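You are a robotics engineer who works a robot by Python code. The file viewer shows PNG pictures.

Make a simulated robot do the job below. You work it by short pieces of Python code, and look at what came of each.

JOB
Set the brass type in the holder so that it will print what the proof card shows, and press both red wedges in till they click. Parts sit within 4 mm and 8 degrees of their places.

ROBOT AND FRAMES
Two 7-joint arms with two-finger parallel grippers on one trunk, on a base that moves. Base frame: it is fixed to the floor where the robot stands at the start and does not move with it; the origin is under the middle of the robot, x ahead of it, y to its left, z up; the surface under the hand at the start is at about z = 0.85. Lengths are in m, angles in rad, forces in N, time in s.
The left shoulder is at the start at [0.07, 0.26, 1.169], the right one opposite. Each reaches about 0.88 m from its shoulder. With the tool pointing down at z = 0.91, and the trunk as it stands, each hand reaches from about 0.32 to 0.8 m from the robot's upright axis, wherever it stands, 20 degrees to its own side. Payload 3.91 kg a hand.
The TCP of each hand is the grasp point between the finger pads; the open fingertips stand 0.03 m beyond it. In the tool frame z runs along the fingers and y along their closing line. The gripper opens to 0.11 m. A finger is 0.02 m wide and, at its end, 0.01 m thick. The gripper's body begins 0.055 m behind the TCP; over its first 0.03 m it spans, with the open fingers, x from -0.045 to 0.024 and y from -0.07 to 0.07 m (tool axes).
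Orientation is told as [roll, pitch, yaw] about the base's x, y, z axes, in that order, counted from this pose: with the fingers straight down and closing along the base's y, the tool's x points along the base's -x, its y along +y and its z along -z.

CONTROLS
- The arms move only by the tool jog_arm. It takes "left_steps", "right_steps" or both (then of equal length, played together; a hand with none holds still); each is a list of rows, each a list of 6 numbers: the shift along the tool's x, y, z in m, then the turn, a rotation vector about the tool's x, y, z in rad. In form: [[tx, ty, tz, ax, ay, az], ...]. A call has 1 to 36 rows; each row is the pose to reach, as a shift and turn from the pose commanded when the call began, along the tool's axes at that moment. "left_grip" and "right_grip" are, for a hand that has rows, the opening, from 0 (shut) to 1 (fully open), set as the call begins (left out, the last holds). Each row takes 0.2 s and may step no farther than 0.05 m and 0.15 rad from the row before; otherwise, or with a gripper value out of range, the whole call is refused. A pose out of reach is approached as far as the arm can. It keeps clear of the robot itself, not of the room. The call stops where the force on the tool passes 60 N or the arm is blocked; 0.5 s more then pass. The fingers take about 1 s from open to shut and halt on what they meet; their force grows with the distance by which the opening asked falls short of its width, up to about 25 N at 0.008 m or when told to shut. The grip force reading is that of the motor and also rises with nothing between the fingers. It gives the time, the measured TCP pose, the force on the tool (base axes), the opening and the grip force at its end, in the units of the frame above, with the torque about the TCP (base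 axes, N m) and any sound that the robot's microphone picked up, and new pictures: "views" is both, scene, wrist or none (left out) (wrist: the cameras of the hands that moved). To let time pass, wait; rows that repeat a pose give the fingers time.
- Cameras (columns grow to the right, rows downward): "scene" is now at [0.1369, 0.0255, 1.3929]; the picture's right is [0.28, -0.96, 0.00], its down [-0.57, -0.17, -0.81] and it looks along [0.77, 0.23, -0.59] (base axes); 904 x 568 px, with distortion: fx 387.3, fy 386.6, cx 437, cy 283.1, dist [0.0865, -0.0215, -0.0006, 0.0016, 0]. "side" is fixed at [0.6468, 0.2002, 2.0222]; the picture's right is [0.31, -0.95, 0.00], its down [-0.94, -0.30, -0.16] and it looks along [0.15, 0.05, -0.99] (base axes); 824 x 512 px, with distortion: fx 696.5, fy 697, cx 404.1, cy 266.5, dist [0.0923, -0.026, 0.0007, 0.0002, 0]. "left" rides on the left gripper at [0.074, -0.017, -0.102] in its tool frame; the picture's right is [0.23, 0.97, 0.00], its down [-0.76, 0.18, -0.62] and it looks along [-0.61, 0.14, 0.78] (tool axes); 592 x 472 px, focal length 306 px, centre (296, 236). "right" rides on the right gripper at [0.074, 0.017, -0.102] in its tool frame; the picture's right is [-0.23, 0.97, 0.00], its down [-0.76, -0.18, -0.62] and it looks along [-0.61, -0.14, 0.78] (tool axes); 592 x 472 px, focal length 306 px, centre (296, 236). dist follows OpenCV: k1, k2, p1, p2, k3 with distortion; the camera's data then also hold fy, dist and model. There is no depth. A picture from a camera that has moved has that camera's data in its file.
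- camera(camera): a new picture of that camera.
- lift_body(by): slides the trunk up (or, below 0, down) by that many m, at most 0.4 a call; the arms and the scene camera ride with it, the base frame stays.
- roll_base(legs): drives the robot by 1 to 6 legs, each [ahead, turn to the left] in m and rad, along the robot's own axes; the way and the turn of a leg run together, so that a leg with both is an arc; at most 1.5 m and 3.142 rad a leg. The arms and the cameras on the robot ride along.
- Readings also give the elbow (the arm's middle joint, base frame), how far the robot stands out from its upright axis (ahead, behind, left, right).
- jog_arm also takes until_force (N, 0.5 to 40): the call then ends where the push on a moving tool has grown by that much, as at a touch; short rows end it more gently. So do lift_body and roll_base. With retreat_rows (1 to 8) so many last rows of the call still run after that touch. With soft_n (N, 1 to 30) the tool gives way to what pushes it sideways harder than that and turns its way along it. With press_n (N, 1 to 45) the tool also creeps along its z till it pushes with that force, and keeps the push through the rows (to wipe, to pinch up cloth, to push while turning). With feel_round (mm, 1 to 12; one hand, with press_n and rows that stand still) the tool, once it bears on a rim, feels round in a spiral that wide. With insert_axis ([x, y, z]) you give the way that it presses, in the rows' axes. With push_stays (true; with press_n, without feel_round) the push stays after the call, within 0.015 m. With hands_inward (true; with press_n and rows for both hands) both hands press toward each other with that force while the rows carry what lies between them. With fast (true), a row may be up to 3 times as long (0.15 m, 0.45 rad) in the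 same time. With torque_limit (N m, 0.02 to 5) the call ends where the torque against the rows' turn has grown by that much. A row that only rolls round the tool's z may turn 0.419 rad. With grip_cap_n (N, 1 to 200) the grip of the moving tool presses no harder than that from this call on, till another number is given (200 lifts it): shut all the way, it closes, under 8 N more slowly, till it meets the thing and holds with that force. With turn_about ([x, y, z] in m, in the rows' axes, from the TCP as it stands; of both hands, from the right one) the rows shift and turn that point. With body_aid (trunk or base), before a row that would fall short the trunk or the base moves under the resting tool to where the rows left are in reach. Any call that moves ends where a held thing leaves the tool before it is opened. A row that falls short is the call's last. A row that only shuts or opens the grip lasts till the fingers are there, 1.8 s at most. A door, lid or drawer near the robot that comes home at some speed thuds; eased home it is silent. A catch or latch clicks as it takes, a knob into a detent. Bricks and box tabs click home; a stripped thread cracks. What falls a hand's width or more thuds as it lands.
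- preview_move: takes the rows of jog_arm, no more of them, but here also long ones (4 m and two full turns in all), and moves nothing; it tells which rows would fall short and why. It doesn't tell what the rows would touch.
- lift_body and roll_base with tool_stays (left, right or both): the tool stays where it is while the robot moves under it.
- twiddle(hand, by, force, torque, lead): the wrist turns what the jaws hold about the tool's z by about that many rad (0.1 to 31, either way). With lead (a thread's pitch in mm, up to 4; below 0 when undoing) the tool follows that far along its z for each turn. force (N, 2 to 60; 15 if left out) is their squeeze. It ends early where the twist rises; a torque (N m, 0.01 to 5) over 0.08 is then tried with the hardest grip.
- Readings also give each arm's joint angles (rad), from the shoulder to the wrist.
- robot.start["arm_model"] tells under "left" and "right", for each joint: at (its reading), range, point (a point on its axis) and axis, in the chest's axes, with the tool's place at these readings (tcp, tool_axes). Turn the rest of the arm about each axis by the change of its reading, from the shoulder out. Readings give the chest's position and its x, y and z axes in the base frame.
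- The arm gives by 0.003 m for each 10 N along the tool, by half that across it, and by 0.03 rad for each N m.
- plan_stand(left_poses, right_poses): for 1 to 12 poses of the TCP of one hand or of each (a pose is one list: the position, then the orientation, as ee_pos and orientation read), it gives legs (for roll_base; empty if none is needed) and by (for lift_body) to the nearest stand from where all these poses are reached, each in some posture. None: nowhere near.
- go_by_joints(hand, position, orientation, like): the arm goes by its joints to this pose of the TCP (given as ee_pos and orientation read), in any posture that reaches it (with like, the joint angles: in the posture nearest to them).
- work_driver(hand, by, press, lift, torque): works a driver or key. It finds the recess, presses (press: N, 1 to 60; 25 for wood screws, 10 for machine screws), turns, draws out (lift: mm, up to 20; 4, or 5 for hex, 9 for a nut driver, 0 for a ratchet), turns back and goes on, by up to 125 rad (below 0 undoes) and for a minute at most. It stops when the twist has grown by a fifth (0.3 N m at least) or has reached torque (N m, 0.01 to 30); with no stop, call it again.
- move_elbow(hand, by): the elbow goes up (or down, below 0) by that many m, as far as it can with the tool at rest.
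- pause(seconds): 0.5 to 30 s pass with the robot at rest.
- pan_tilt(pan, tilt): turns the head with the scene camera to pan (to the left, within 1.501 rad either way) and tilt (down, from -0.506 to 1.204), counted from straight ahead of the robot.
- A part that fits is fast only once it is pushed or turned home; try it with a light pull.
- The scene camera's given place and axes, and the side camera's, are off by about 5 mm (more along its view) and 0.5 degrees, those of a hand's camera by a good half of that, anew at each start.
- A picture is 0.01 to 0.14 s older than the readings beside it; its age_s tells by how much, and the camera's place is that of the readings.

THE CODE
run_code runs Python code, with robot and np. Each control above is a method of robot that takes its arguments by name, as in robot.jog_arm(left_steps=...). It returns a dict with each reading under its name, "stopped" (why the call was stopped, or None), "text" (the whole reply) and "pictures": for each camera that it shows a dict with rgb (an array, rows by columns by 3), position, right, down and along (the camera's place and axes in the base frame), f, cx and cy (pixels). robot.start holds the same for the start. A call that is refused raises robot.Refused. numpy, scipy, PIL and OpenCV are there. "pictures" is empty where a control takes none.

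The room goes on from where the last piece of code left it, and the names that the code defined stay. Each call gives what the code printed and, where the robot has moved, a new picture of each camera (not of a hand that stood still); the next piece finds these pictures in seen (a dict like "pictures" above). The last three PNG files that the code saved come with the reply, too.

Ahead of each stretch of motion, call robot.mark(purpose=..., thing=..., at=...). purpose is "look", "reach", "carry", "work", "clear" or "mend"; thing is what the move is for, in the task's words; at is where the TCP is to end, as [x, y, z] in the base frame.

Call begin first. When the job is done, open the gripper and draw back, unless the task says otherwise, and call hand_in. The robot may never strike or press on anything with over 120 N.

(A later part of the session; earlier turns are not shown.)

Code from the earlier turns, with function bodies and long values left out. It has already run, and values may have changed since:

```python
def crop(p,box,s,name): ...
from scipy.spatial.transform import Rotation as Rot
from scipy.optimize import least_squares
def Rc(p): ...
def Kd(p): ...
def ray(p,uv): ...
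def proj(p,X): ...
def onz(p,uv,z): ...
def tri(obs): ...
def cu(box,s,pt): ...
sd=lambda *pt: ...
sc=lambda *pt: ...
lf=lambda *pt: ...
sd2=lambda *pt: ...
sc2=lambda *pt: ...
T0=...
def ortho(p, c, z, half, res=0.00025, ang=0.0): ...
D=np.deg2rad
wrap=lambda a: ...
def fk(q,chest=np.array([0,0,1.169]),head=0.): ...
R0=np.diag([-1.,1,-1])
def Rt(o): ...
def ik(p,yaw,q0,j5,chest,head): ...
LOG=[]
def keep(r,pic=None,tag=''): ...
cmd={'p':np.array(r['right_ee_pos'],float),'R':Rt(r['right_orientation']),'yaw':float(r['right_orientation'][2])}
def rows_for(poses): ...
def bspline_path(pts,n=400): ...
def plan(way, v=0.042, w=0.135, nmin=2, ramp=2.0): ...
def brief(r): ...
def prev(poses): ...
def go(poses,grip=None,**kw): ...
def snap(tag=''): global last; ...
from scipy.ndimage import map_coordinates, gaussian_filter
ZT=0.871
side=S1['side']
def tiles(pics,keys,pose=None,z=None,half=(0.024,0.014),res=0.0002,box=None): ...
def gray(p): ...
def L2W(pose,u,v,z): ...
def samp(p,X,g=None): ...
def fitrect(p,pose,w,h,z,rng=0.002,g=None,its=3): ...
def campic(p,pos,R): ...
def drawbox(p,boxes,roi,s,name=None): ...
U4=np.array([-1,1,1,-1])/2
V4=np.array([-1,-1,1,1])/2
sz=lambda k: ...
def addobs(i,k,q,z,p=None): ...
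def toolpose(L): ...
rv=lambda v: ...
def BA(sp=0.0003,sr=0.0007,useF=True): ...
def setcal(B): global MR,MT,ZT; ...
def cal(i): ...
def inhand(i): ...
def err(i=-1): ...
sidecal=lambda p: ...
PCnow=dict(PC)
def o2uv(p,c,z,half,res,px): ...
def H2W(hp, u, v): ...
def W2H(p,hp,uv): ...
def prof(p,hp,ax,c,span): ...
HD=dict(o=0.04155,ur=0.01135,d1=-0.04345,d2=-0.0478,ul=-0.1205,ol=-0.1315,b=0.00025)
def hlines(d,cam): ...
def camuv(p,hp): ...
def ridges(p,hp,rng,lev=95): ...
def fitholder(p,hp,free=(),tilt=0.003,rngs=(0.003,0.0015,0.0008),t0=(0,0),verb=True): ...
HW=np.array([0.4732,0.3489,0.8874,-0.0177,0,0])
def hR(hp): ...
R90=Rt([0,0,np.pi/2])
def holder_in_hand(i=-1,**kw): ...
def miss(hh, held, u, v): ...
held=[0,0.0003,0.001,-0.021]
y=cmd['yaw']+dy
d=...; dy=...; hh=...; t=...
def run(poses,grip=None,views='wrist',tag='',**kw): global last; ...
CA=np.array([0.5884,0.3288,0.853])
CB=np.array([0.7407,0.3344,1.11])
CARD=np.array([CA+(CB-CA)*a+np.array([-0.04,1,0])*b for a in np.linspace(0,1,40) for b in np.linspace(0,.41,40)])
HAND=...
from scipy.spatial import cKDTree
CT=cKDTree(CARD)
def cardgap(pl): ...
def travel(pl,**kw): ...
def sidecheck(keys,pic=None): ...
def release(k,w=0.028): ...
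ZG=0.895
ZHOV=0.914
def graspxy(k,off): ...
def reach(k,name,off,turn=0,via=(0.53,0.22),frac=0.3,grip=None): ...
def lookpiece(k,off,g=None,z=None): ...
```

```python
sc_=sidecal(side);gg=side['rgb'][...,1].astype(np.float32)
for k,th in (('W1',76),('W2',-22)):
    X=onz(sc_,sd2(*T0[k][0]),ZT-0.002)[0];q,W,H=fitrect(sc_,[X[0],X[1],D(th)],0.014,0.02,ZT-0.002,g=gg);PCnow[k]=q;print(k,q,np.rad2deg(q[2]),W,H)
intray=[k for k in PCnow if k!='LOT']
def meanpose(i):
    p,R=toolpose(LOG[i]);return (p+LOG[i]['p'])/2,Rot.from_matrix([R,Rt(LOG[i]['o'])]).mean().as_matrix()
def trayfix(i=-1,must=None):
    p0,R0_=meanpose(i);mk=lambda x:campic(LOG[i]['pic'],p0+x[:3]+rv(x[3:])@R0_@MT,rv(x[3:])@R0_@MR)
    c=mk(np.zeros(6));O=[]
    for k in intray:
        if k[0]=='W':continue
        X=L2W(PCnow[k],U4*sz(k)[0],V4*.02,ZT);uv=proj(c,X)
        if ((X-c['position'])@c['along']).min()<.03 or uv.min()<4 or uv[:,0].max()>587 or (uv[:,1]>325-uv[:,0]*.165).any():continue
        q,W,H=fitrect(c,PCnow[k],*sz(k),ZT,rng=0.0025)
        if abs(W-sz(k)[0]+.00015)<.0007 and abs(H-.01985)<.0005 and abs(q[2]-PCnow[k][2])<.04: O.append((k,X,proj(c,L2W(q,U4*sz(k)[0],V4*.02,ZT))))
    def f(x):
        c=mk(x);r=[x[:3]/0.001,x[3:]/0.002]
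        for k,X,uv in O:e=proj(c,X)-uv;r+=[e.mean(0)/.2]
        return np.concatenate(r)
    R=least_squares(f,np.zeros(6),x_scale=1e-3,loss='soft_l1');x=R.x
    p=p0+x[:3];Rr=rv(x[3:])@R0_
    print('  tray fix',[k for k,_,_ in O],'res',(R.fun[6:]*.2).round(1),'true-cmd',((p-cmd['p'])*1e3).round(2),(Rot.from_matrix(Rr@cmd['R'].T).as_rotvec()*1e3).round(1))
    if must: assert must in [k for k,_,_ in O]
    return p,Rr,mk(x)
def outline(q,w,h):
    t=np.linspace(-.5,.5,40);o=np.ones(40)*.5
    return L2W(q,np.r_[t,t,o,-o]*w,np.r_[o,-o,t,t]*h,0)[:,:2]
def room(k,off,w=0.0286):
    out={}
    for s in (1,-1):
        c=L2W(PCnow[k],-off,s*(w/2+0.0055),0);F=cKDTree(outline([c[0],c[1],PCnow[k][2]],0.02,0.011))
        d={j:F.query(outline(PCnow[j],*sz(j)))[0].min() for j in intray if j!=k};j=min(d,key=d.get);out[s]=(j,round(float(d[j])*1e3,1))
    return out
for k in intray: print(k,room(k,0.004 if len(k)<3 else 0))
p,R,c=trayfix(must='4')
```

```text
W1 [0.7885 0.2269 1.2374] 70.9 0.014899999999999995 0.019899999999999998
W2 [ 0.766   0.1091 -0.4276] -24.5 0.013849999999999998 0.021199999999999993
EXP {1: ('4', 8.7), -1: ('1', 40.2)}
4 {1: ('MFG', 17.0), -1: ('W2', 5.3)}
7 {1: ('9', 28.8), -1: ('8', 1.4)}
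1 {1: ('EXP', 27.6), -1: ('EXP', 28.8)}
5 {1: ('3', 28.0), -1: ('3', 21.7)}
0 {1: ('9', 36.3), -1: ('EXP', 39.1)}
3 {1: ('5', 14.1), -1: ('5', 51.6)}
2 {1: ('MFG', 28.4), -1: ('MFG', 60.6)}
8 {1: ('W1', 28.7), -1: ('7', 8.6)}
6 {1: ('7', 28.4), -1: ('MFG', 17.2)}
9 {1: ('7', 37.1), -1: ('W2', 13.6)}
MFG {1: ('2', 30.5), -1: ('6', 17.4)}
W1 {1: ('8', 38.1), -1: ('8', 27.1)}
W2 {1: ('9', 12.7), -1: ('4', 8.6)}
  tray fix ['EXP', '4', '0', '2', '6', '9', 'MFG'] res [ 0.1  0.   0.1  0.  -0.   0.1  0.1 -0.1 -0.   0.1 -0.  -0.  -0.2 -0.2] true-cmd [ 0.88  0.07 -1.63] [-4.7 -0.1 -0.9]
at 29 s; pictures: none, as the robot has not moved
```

```python
def yawof(R): return Rot.from_matrix(R@R0.T).as_euler('xyz')[2]
def descend_grip(k,off,p,R,ztop=None,g=None,depth=0.0097):
    global held
    ztop=ZT if ztop is None else ztop
    gx=graspxy(k,off);t=cmd['p']+np.r_[gx,ztop+0.03-depth]-p;y=cmd['yaw']+wrap(PCnow[k][2]+np.pi/2-yawof(R))
    dz=cmd['p'][2]-t[2]
    r=run([(t+[0,0,dz*.72],y),(t+[0,0,dz*.25],y),(t,y)],tag=k+' pre');assert not r['stopped']
    p,R,c=trayfix();z=float(((np.r_[PCnow[k][:2],ztop]-p)@R@R90.T)[2])
    q,W,H=lookpiece(k,off,g=None if g is None else g(LOG[-1]['pic']),z=z)
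    assert abs(q[0])<0.002 and abs(q[1]+off)<0.0015 and abs(W-sz(k)[0])<.001 and abs(H-.02)<.001 and abs(q[2])<.05
    r=run([(t,y)],grip=0.011,tag=k+' grip');assert 0.017<r['right_grip_width']<0.0215
    held=[0,q[1],0.001,z];heldcheck(k,g);intray.remove(k)
def heldcheck(k,g=None):
    p=inhand(-1);w=sz(k)[0];d=np.arange(-.002,.002,.00005);E=[]
    for sg in (1,-1):
        N,T=np.meshgrid(sg*(w/2+d),np.linspace(-.004,.009,40))
        I=samp(p,L2W(held[:3],N,T,held[3]),None if g is None else g(p)).mean(0);E.append(d[np.gradient(gaussian_filter(I,5,mode='nearest')).argmax()])
    print('  held',np.array(held)*1e3,'edge shifts',np.array(E)*1e3)
    if abs(E[0]+E[1])<0.0006: held[1]-=(E[0]-E[1])/2
    return E
OFFS=np.array([0.0003,0.0018,0.0002])
def carry(k,name,u,v,h=0.005,via=(0.53,0.22),frac=0.3,g=None):
    global hh
    y1=HW[3]+np.pi/2;f=H2W(HW,u,v)-hR(HW)@np.array([held[0],held[1],held[3]-0.022]);t=f-OFFS+[0,0,h];c=cmd['p'];y0=cmd['yaw']
    robot.mark(purpose="carry",thing=name,at=[float(f[0]),float(f[1]),float(f[2]-0.009)])
    pl=plan([(c[0],c[1],c[2]+0.02,y0),(c[0],c[1],0.955,y0),(via[0],via[1],0.975,y1+frac*(y0-y1)),(t[0],t[1],0.975,y1),(t[0],t[1],t[2]+0.015,y1),(t[0],t[1],t[2],y1)],v=0.04,w=0.145)
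    pl=pl[:-1]+[((pl[-2][0]*.25+pl[-1][0]*.75),y1),pl[-1]]
    r=travel(pl,tag=k+' over');assert r['right_grip_width']>0.017
    heldcheck(k,g);hh=holder_in_hand();d,dy=miss(hh,held,u,v)
    crop(LOG[-1]['pic'],(180,40,450,280),4,'a.png');return d,dy
descend_grip('4',0.004,p,R)
U1=-0.04795-0.007
d,dy=carry('4','type 4',U1-0.003,0.02)
```

```text
[14 4 pre] t 30.1 pos [0.7308 0.0954 0.8966] [ 0.001 -0.004 -1.789] cmd [0.73   0.0949 0.8977] F [-0.1, 0.5, -0.9] w 0.0286 gf 0.0 j7 -1.304
  tray fix ['4', '0', '2', '6', '9', 'MFG'] res [ 0.2  0.  -0.   0.   0.1 -0.   0.   0.1 -0.  -0.  -0.2 -0.2] true-cmd [ 0.34  0.31 -1.34] [-3.7 -1.5 -5.2]
  piece in hand [-0.45 -3.98  1.  ] W,H 13.85 19.9 z -0.0206
[15 4 grip] t 30.7 pos [0.7309 0.0955 0.8964] [ 0.001 -0.004 -1.789] cmd [0.73   0.0949 0.8977] F [-1.1, -0.6, 0.2] w 0.0193 gf 21.7 j7 -1.304
  held [  0.      -3.9829   1.     -20.5741] edge shifts [-0.3   0.15]
card gap 0.08
26 rows: every row is in reach
[16 4 over] t 36.4 pos [0.4944 0.4083 0.9334] [0.001 0.003 1.556] cmd [0.494  0.4084 0.9348] F [-0.6, -0.1, 0.4] w 0.0192 gf 22.2 j7 2.32
  held [  0.      -3.7579   1.     -20.5741] edge shifts [ 0.1 -0.2]
  holder [-19.8817 -61.4458 -45.6453  -4.6251  -9.423    0.9142] n 88 mad 0.05 {0: (2, -0.08), 3: (2, -0.0), 6: (1, 0.11), 8: (20, 0.05), 10: (2, -0.07), 12: (8, 0.01), 13: (32, -0.02), 14: (6, 0.24), 20: (4, -0.0), 21: (4, -0.05), 22: (4, 0.05), 23: (3, 0.02)}
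  foot u,v,h (mm) [-57.5976  19.6125   3.6314] shift [ 0.3937  0.3454 -3.6314] turn mrad -5.6
at 36 s; pictures: scene, right, side, a.png
```

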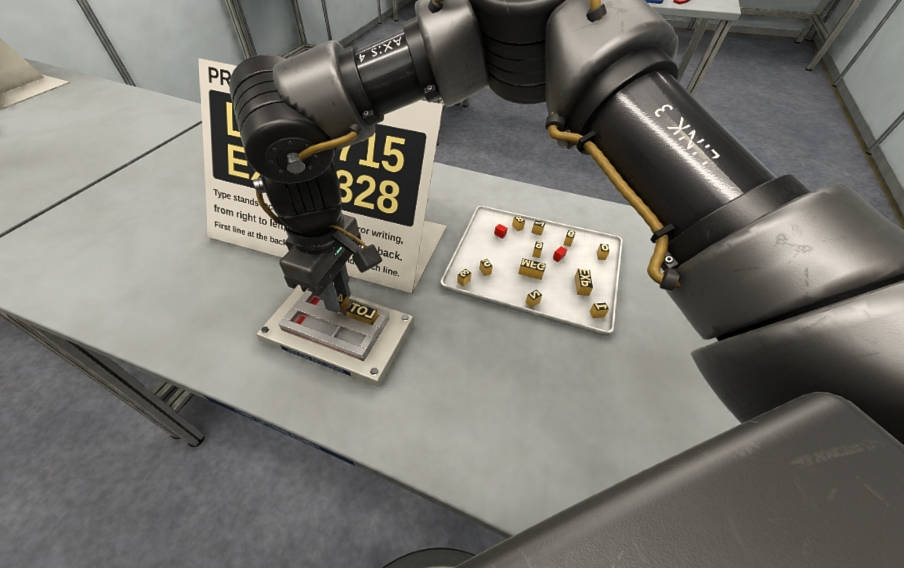

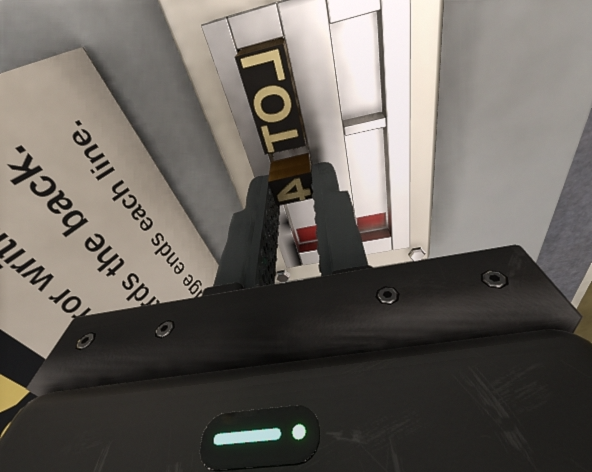

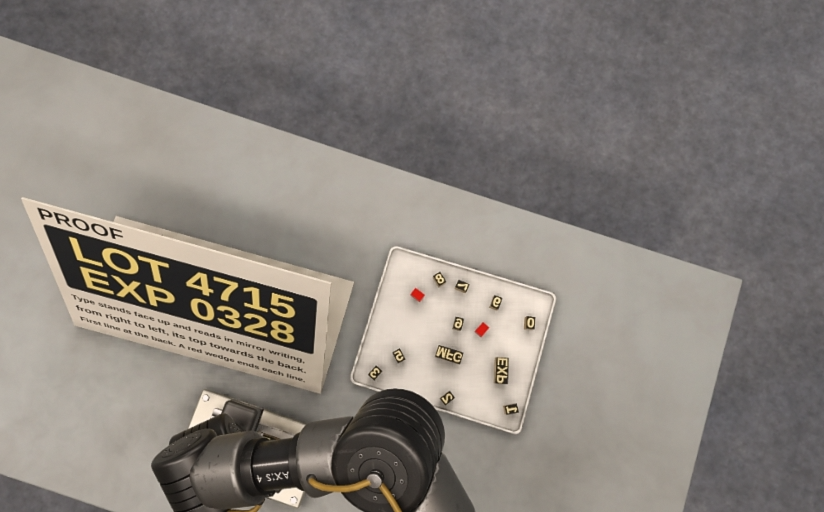

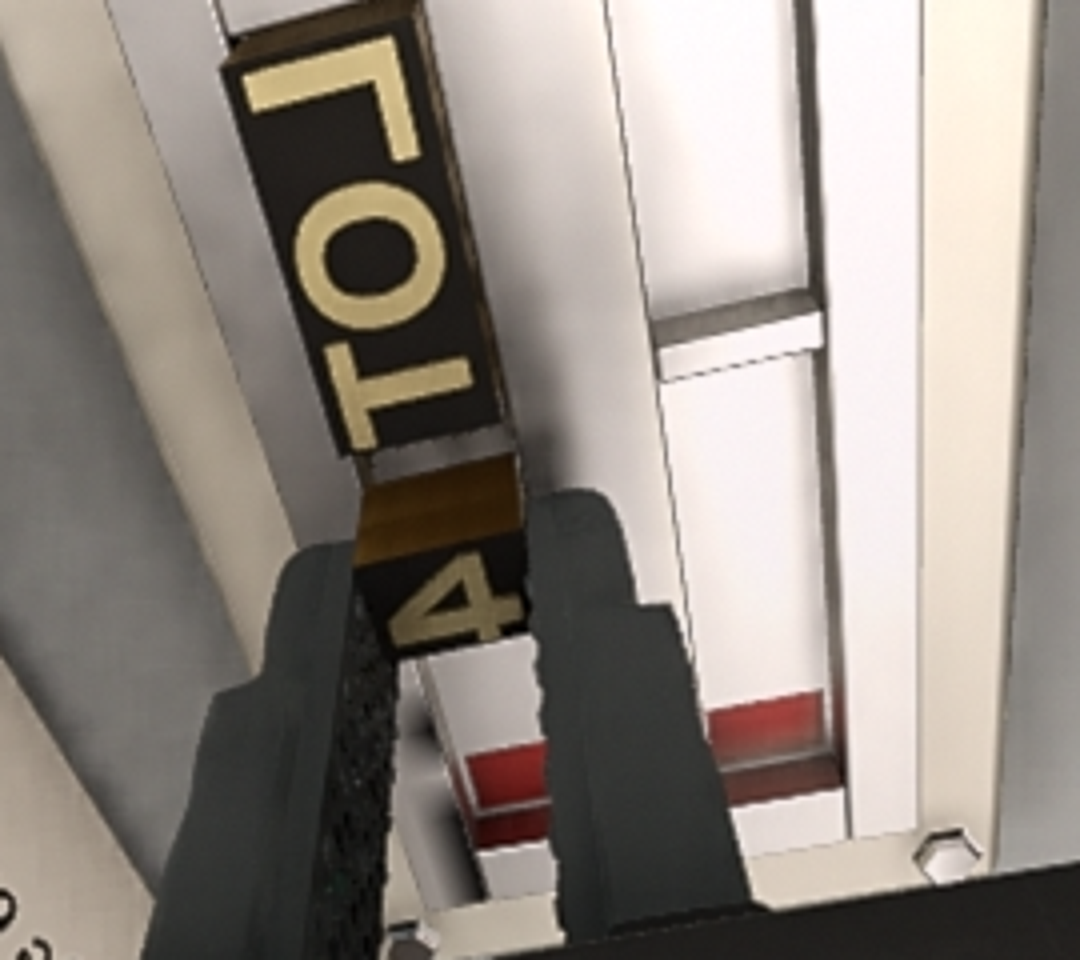

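```python
err()
hh=holder_in_hand(free=['ul','ur'],tilt=0.001);d,dy=miss(hh,held,U1-0.001,0.02)
p=inhand(-1)
for c,sp in [(-0.1205,(-0.028,-0.012)),(-0.1205,(0.018,0.028)),(-0.1315,(-0.04,-0.01)),(0.0113,(-0.0,0.028)),(0,(-0.028,-0.012)),(-0.043,(-0.028,-0.012)),(-0.048,(-0.028,-0.012))]: prof(p,hh,'u',c,sp)
for c,sp in [(0.0416,(-0.03,0.008)),(-0.0416,(-0.02,0.008)),(-0.0416,(-0.125,-0.1)),(-0.0304,(-0.13,-0.122)),(-0.0304,(0.001,0.006)),(-0.0093,(-0.02,-0.005)),(-0.0093,(-0.1,-0.08))]: prof(p,hh,'v',c,sp)
hf=hh.copy();hf[2]-=0.009
for c,sp in [(-0.1075,(-0.026,-0.014)),(-0.1195,(-0.026,-0.014)),(-0.043,(-0.026,-0.014))]: prof(p,hf,'u',c,sp)
def holdercam(hh,i=-1):
    p=inhand(i);R=hR(hh);return campic(p,(p['position']-hh[:3])@R,R.T@Rc(p))
print(fitrect(holdercam(hh),[0.02,0.0215,0],0.042,0.02,0.013))
```

```text
cam-pose - cmd (mm) [ 0.4809  1.8447 -1.8051] mrad [-1.5953  0.7473  3.5419]  reading-cmd [ 0.411  -0.1442 -1.3741]
  holder [-19.8856 -61.4965 -45.9076  -6.234    1.5754  -0.8109] n 84 mad 0.051 {0: (2, -0.02), 3: (2, 0.06), 6: (1, 0.11), 8: (20, 0.01), 10: (2, -0.08), 12: (8, 0.02), 13: (31, -0.04), 14: (6, 0.01), 20: (4, -0.03), 21: (4, 0.01), 22: (4, 0.16)}
{'ul': -0.1205, 'ur': 0.01134}
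  foot u,v,h (mm) [-57.7166  19.5288   3.2267] shift [ 0.4398 -1.7747 -3.2267] turn mrad -7.2
u -0.1205 (-0.028, -0.012) [] [221 221 221 222 222 222 223 224 227 229 230 223 201 165 128 100  82  72  70  72]
u -0.1205 (0.018, 0.028) [] [166 165 165 165 164 165 166 170 178 188 195 186 161 128  96  68  48  37  34  36]
u -0.1315 (-0.04, -0.01) [-131.3] [190 190 190 191 191 191 191 191 190 188 185 185 188 194 200 204 205 205 205 205]
u 0.0113 (-0.0, 0.028) [11.4] [219 218 217 215 213 210 207 206 202 170 135 142 172 182 182 182 183 185 186 187]
u 0 (-0.028, -0.012) [-0.05] [251 251 250 250 249 248 248 248 245 210 176 224 253 255 255 255 255 255 255 255]
u -0.043 (-0.028, -0.012) [-40.4] [245 245 245 244 245 245 246 244 228 182 137 123 122 122 120 118 116 111 106 105]
u -0.048 (-0.028, -0.012) [-47.6] [243 243 243 243 243 243 243 244 243 237 219 193 201 231 244 246 246 245 245 245]
v 0.0416 (-0.03, 0.008) [41.65] [155 155 154 154 154 154 154 154 153 146 136 143 156 160 160 160 160 161 162 163]
v -0.0416 (-0.02, 0.008) [-41.65] [252 251 251 251 251 251 252 252 248 213 184 225 247 254 254 254 254 254 254 254]
v -0.0416 (-0.125, -0.1) [-41.5] [212 212 212 212 212 212 212 209 200 193 187 193 217 233 234 234 233 233 233 233]
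v -0.0304 (-0.13, -0.122) [-30.55] [229 229 229 230 231 232 226 212 172 131 126 141 178 218 233 232 231 229 228 228]
v -0.0304 (0.001, 0.006) [-30.25] [255 255 254 254 255 255 255 254 243 204 155 156 217 250 255 255 255 254 255 254]
v -0.0093 (-0.02, -0.005) [-9.3] [245 244 243 242 241 240 241 243 238 204 166 196 237 244 241 239 237 235 234 232]
v -0.0093 (-0.1, -0.08) [] [227 227 226 226 226 227 229 229 218 188 159 151 143 124 103  83  69  61  57  56]
u -0.1075 (-0.026, -0.014) [-107.45] [105 106 107 108 109 110 110 110 110 108 106 107 113 128 154 186 216 233 239 239]
u -0.1195 (-0.026, -0.014) [-120.6] [ 72  72  71  71  69  68  67  67  71  80  94 110 122 126 122 115 107 102 100  99]
u -0.043 (-0.026, -0.014) [-43.6] [126 126 126 124 122 120 116 111 108 115 138 163 174 176 178 181 184 190 195 200]
(array([0.0191, 0.0209, 0.    ]), np.float64(0.04399999999999999), np.float64(0.021199999999999993))
at 36 s; pictures: none, as the robot has not moved
```

```python
HD.update(ul=-0.1195,ol=-0.1312,ur=0.01128)
def insert(k,uf,v,gap=0.001,g=None,bottom=0.0105,force=4):
    global hh
    hh=holder_in_hand(tilt=0.0015,verb=False);d,dy=miss(hh,held,uf-gap,v)
    for n in range(2):
        r=run([(cmd['p']+d+[0,0,0.0011-0.0004*n],cmd['yaw']+dy)],tag=k+' rim');assert not r['stopped']
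        hh=holder_in_hand(tilt=0.0015);d,dy=miss(hh,held,uf-gap,v)
        if abs(d[0])<0.00045 and abs(d[1])<0.00045+gap*.7: break
    else: raise Exception('not lined up')
    t=cmd['p']+d;y=cmd['yaw']+dy*.5;s=hR(HW)@np.array([0,-gap,0])
    r=run([(t+[0,0,-a]+s*b,y) for a,b in ((0,0),(0.003,0),(0.006,.6),(0.008,1),(bottom,1))],until_force=force,tag=k+' in')
    hh=holder_in_hand(tilt=0.0015,verb=False);d,dy=miss(hh,held,uf,v);heldcheck(k,g)
    crop(LOG[-1]['pic'],(180,40,450,280),4,'a.png');return d
d=insert('4',U1-0.0001,0.02)
```

```text
foot u,v,h (mm) [-57.7198  19.5296   3.1779] shift [ 0.4407 -1.6779 -3.1779] turn mrad -7.2
[17 4 rim] t 37.0 pos [0.4952 0.4065 0.9305] [0.002 0.001 1.548] cmd [0.4944 0.4068 0.9327] F [0.3, -0.8, 0.5] w 0.0192 gf 21.5 j7 2.332
  holder [-19.6687 -59.5506 -44.1174   4.344    2.8073  -1.3994] n 94 mad 0.052 {0: (2, -0.05), 3: (2, 0.0), 6: (1, 0.0), 8: (23, 0.05), 10: (2, 0.08), 12: (7, 0.04), 13: (31, -0.04), 14: (8, 0.25), 15: (3, -0.03), 20: (4, -0.03), 21: (4, -0.04), 22: (4, 0.11), 23: (3, 0.01)}
  foot u,v,h (mm) [-55.5609  19.9122   1.3596] shift [ 0.0964  0.4875 -1.3596] turn mrad 3.3
[18 4 in] t 38.9 pos [0.495  0.406  0.9204] [0.002 0.002 1.55 ] cmd [0.4945 0.4063 0.9208] F [-0.5, -0.5, -0.1] w 0.0192 gf 21.9 j7 2.328
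  >> stopped in row 5 (right hand): the force on the tool changed by as much as was asked; the commanded pose now lies on the row's line, as far along as the tool got
  foot u,v,h (mm) [-55.6861  19.6639  -9.4183] shift [ 0.3248 -0.642   9.4183] turn mrad 2.7
  held [  0.      -3.9079   1.     -20.5741] edge shifts [-0.05 -0.05]
at 39 s; pictures: scene, right, side, a.png
```

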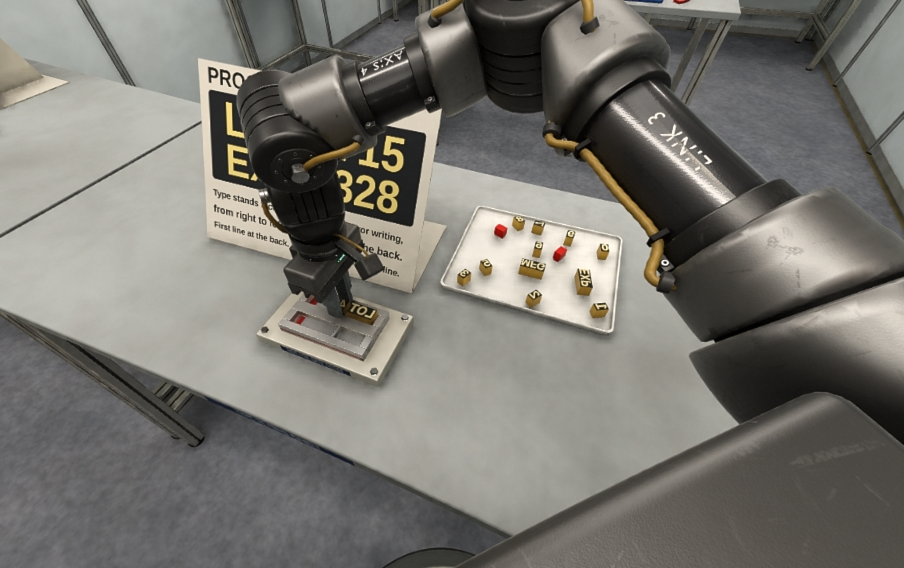

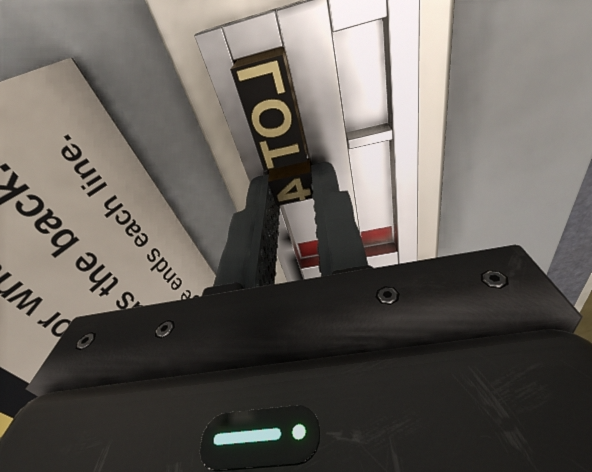

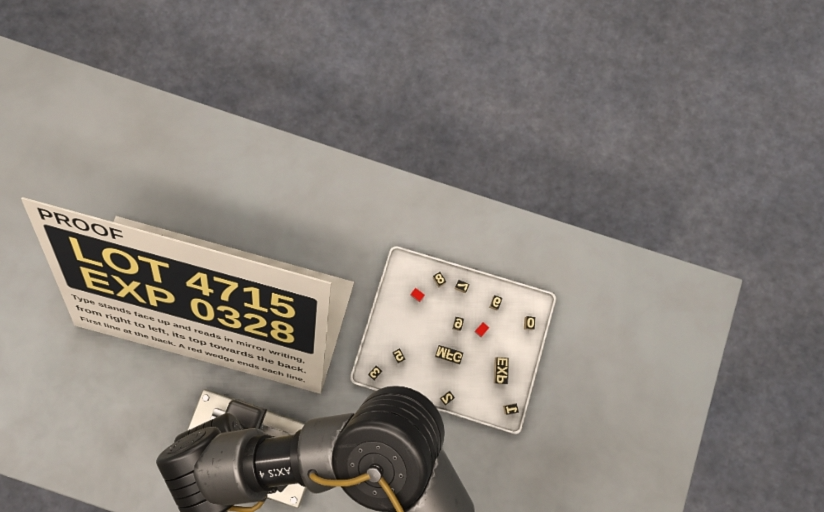

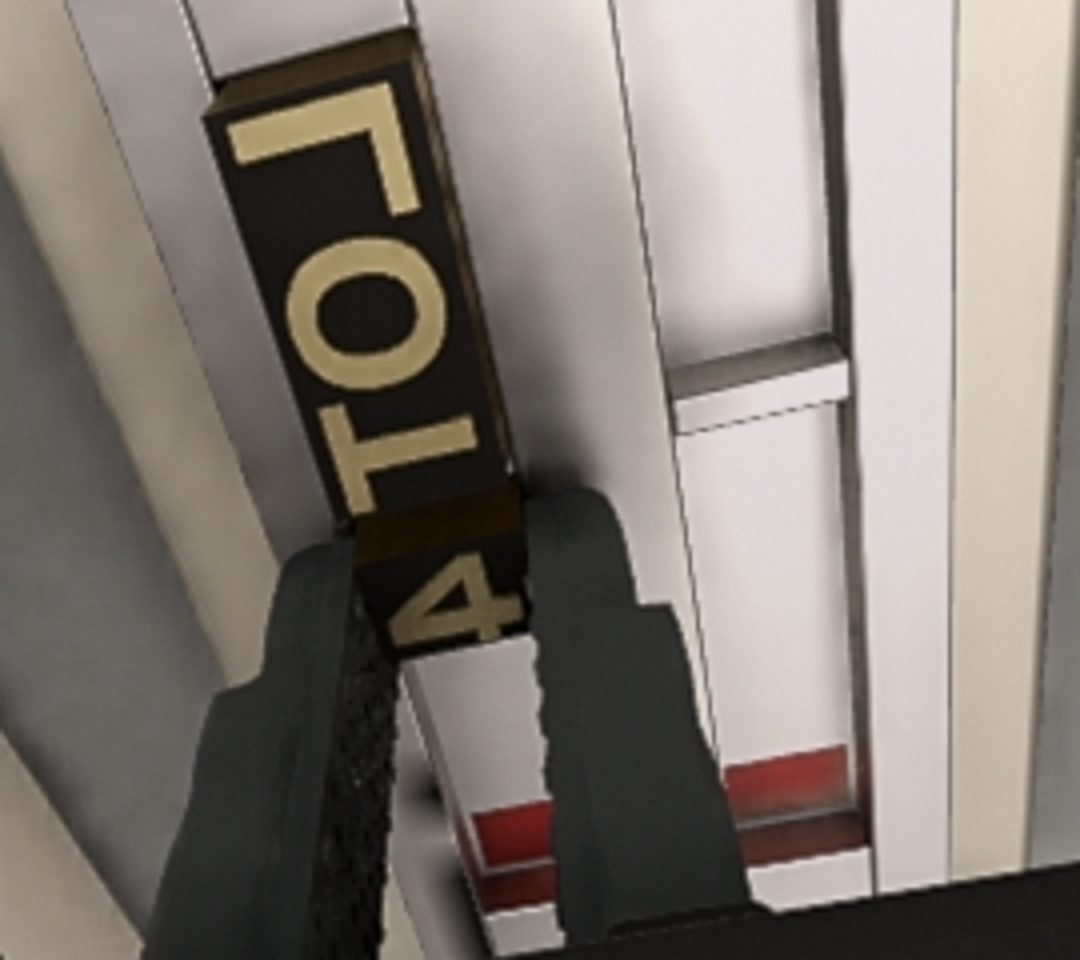

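```python
placed={'LOT':(-0.0222,0.02),'4':(-0.0556,0.02)}
assert sidecheck(['7','8'])
release('type 4',0.0245)
r=reach('7','type 7',0.004,frac=0.1)
p,R,c=trayfix(must='7');print(room('7',0.004,r['right_grip_width']))
q,W,H=lookpiece('7',0.004,z=ZT-p[2])
```

```text
side 7 [-0.  -0.1 -1. ] 14.5 20.4
  side 8 [-0.   0.1  0.3] 14.9 20.6
[19 release] t 39.6 pos [0.495  0.4062 0.9202] [0.    0.002 1.55 ] cmd [0.4945 0.4063 0.9208] F [-0.6, 0.6, -0.2] w 0.0244 gf 0.2 j7 2.328
card gap 0.077
17 rows: every row is in reach
[20 7 hover] t 43.5 pos [0.8304 0.1601 0.9147] [-0.002 -0.004 -0.099] cmd [0.8294 0.1602 0.914 ] F [-0.4, 0.0, 0.4] w 0.0244 gf 0.1 j7 2.946
  tray fix ['7', '8', '6', '9'] res [ 0.   0.1 -0.1  0.1 -0.1 -0.2  0.2 -0.1] true-cmd [ 0.69  0.2  -0.56] [-0.6 -4.6  0.5]
{1: ('9', 30.9), -1: ('8', 3.5)}
  piece in hand [ 0.28 -4.9   0.1 ] W,H 13.8 19.8 z -0.0377
at 44 s; pictures: scene, right, side, a.png
```

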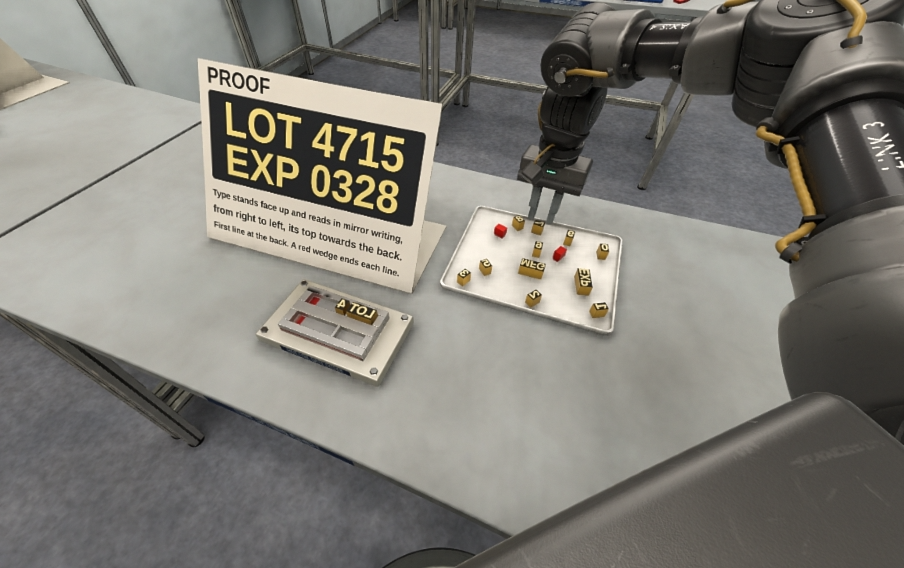

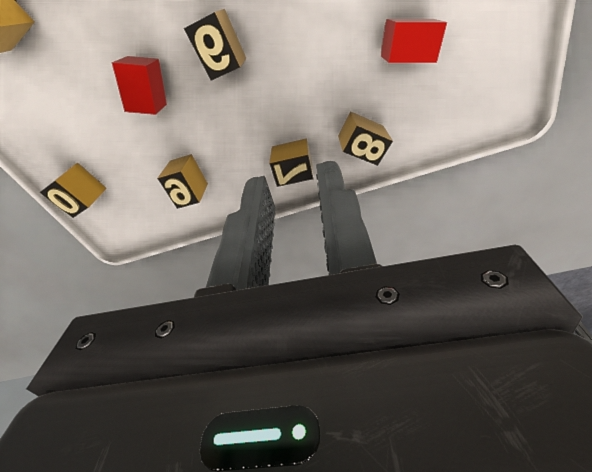

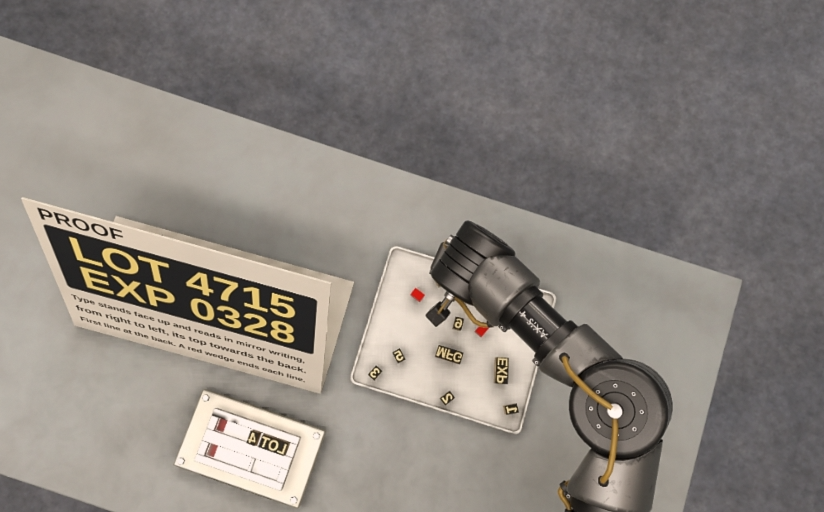

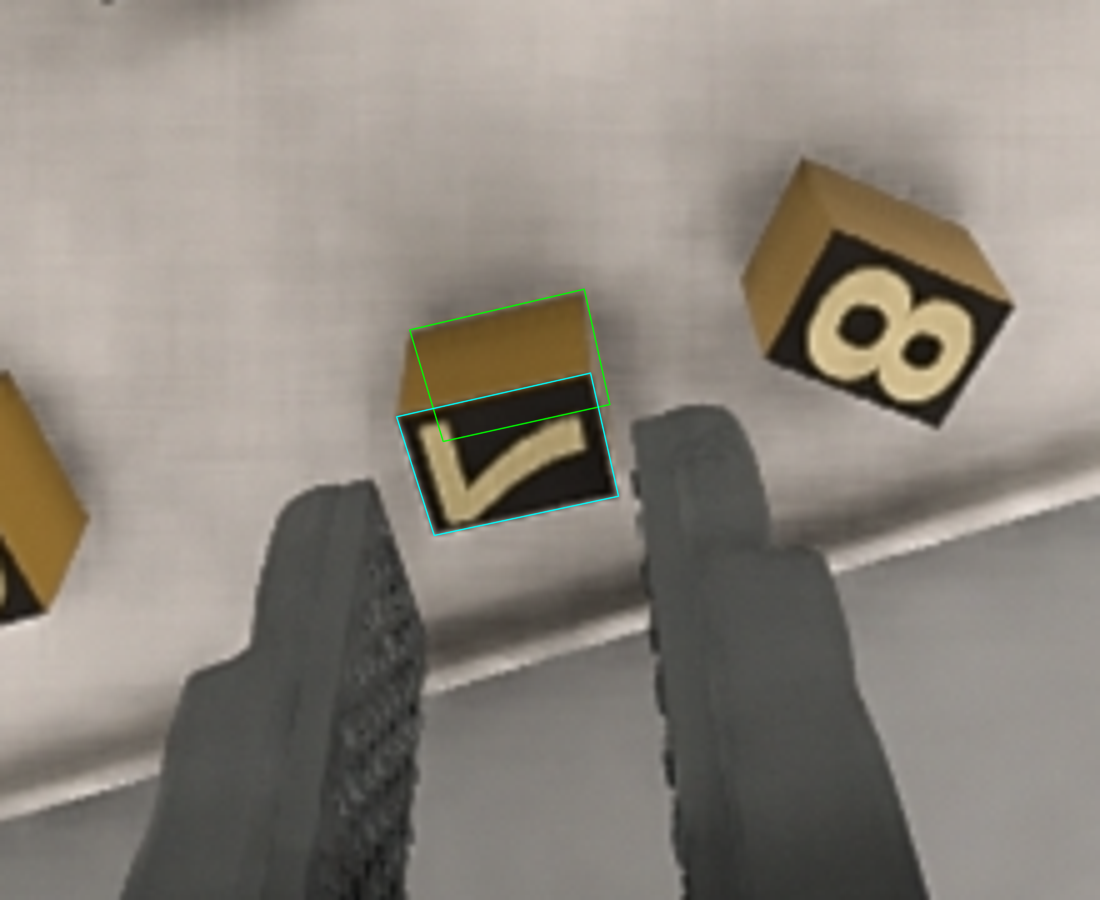

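```python
OFFS=np.array([0.0,0.0015,-0.0013])
descend_grip('7',0.004,p,R)
uf=placed['4'][0]-0.014
d,dy=carry('7','type 7',uf-0.0033,0.02,h=0.004,frac=0.1)
```

```text
[21 7 pre] t 44.4 pos [0.8295 0.16   0.8977] [-0.002 -0.004 -0.098] cmd [0.8287 0.16   0.8966] F [-0.3, -0.3, 0.3] w 0.0244 gf 0.0 j7 2.955
  tray fix ['7', '8', '6', '9'] res [-0.   0.2 -0.1  0.1 -0.  -0.2  0.3 -0.1] true-cmd [-0.24  0.36  0.69] [-1.3 -4.9  0.6]
  piece in hand [ 0.02 -3.27  0.25] W,H 13.8 19.85 z -0.0215
[22 7 grip] t 45.0 pos [0.8296 0.16   0.8978] [-0.001 -0.006 -0.1  ] cmd [0.8287 0.16   0.8966] F [0.0, 0.5, 0.5] w 0.019 gf 20.3 j7 2.955
  held [  0.      -3.2749   1.     -21.5323] edge shifts [-0.55  0.35]
card gap 0.08
19 rows: every row is in reach
[23 7 over] t 49.3 pos [0.495  0.4227 0.9365] [0.001 0.    1.555] cmd [0.4945 0.4228 0.9362] F [0.2, -0.1, -1.0] w 0.0189 gf 20.6 j7 2.3
  held [  0.      -2.8249   1.     -21.5323] edge shifts [-0.   -0.15]
  holder [-18.3361 -76.6979 -49.0543  -4.6667  -0.4533  -1.8673] n 74 mad 0.051 {8: (20, -0.04), 10: (2, -0.02), 12: (9, 0.05), 13: (27, 0.04), 15: (4, 0.03), 21: (4, -0.07), 22: (4, 0.13), 23: (4, -0.06)}
  foot u,v,h (mm) [-73.8804  18.0019   5.5212] shift [ 1.9805 -1.0156 -5.5212] turn mrad -5.7
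at 49 s; pictures: scene, right, side, a.png
```

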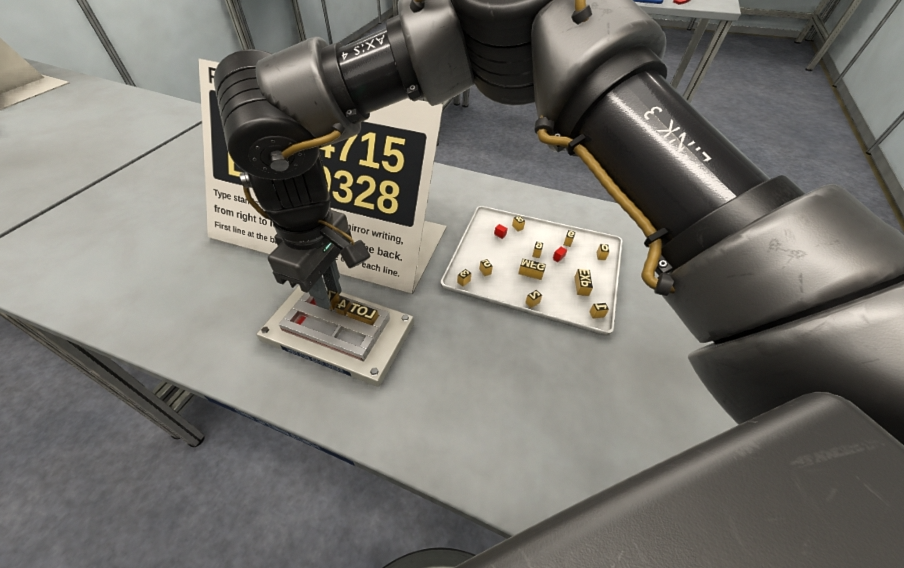

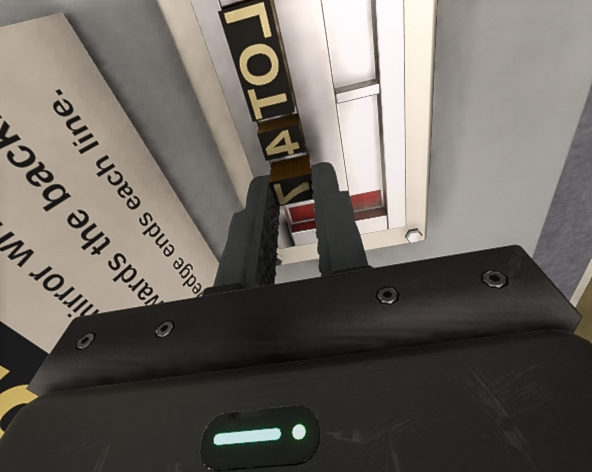

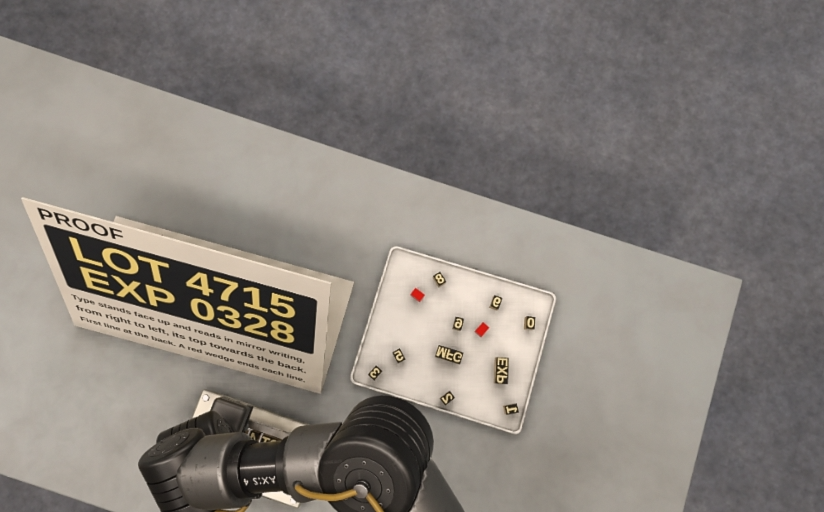

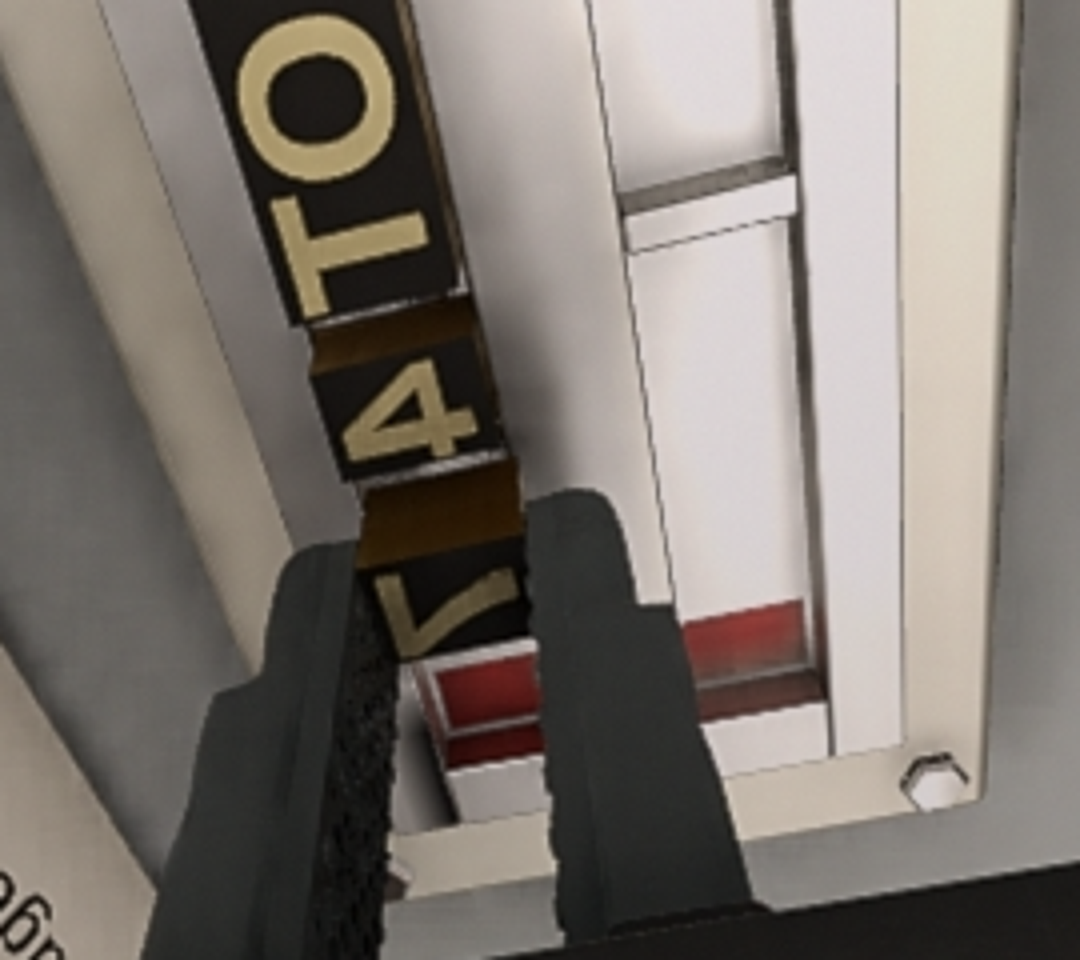

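```python
def overlay(hh,i=-1,name='a.png',roi=(180,0,450,280),s=4):
    c=holdercam(hh,i)
    b=[([v,-u,0],*sz(k),0,0.013 if k[0]!='W' else 0.011) for k,(u,v) in placed.items()]+[([v,0.0597,0],0.1194,0.0208,0,0) for v in(.02,-.02)]+[([0,0.06,0],0.1425,0.0833,0,0)]
    drawbox(c,b,roi,s,name)
def edge_u(hh,u,v,z,sg,i=-1,g=None):
    c=holdercam(hh,i);d=np.arange(-.0015,.0015,.00005);N,T=np.meshgrid(u+sg*d,v+np.linspace(-.008,.008,40))
    I=samp(c,np.stack([T,-N,np.full_like(N,z)],-1),g).mean(0);return u+sg*d[np.gradient(gaussian_filter(I,4,mode='nearest')).argmax()]
err();overlay(hh)
print('4 left edge',edge_u(hh,-0.0626,0.02,0.013,-1),'LOT left',edge_u(hh,-0.043,0.02,0.013,-1))
```

```text
cam-pose - cmd (mm) [-1.4025  1.798  -0.638 ] mrad [-0.8269  2.4759  2.9829]  reading-cmd [ 0.4629 -0.059   0.2677]
4 left edge -0.0625 LOT left -0.042899999999999994
at 49 s; pictures: a.png
```

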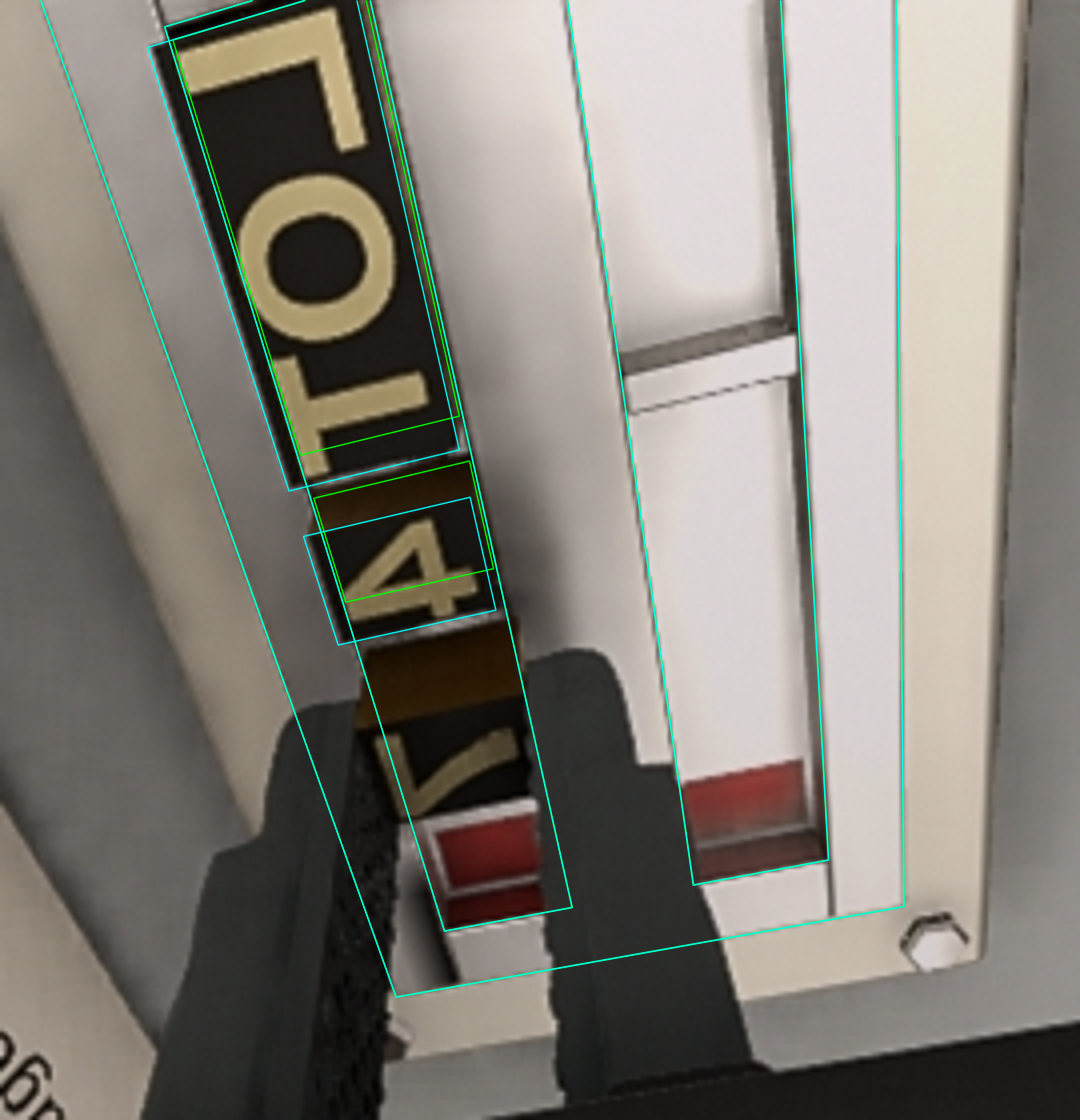

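```python
d=insert('7',-0.0691,0.02,gap=0.0014)
```

```text
foot u,v,h (mm) [-73.8929  18.0026   5.5202] shift [ 1.9371 -3.4278 -5.5202] turn mrad -5.6
[24 7 rim] t 50.0 pos [0.4974 0.4196 0.9327] [-0.001  0.001  1.547] cmd [0.4965 0.4193 0.9318] F [-0.3, 0.8, 0.0] w 0.0189 gf 20.4 j7 2.307
  holder [-21.3406 -73.2417 -44.3331   4.5511  -1.2499  -0.4466] n 78 mad 0.044 {7: (1, -0.09), 8: (22, 0.0), 10: (2, -0.01), 12: (10, 0.05), 13: (27, 0.0), 15: (4, 0.04), 21: (4, -0.08), 22: (4, 0.1), 23: (4, -0.03)}
  foot u,v,h (mm) [-70.2429  21.6609   0.8791] shift [-1.656   0.2865 -0.8791] turn mrad 3.6
[25 7 rim] t 50.4 pos [0.4953 0.4204 0.9322] [-0.001  0.001  1.547] cmd [0.4948 0.4196 0.9316] F [0.1, 0.5, -0.2] w 0.0189 gf 20.2 j7 2.314
  holder [-19.5819 -72.7627 -44.3444   5.011    0.4129  -0.7835] n 76 mad 0.051 {8: (22, -0.04), 10: (2, 0.06), 12: (10, 0.02), 13: (28, -0.0), 15: (3, 0.01), 21: (4, -0.07), 22: (4, 0.13), 23: (3, -0.04)}
  foot u,v,h (mm) [-69.7642  19.9324   0.7679] shift [ 0.0807  0.7345 -0.7679] turn mrad 4.0
[26 7 in] t 52.2 pos [0.4951 0.4198 0.9218] [0.003 0.    1.555] cmd [0.4949 0.419  0.9218] F [0.4, -0.5, 0.4] w 0.0189 gf 20.5 j7 2.302
  >> stopped in row 5 (right hand): the force on the tool changed by as much as was asked; the commanded pose now lies on the row's line, as far along as the tool got
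  foot u,v,h (mm) [-69.532   20.1254  -9.7215] shift [-0.133  -0.4298  9.7215] turn mrad -4.7
  held [  0.      -2.8999   1.     -21.5323] edge shifts [ 0.6  -0.05]
at 52 s; pictures: scene, right, side, a.png
```

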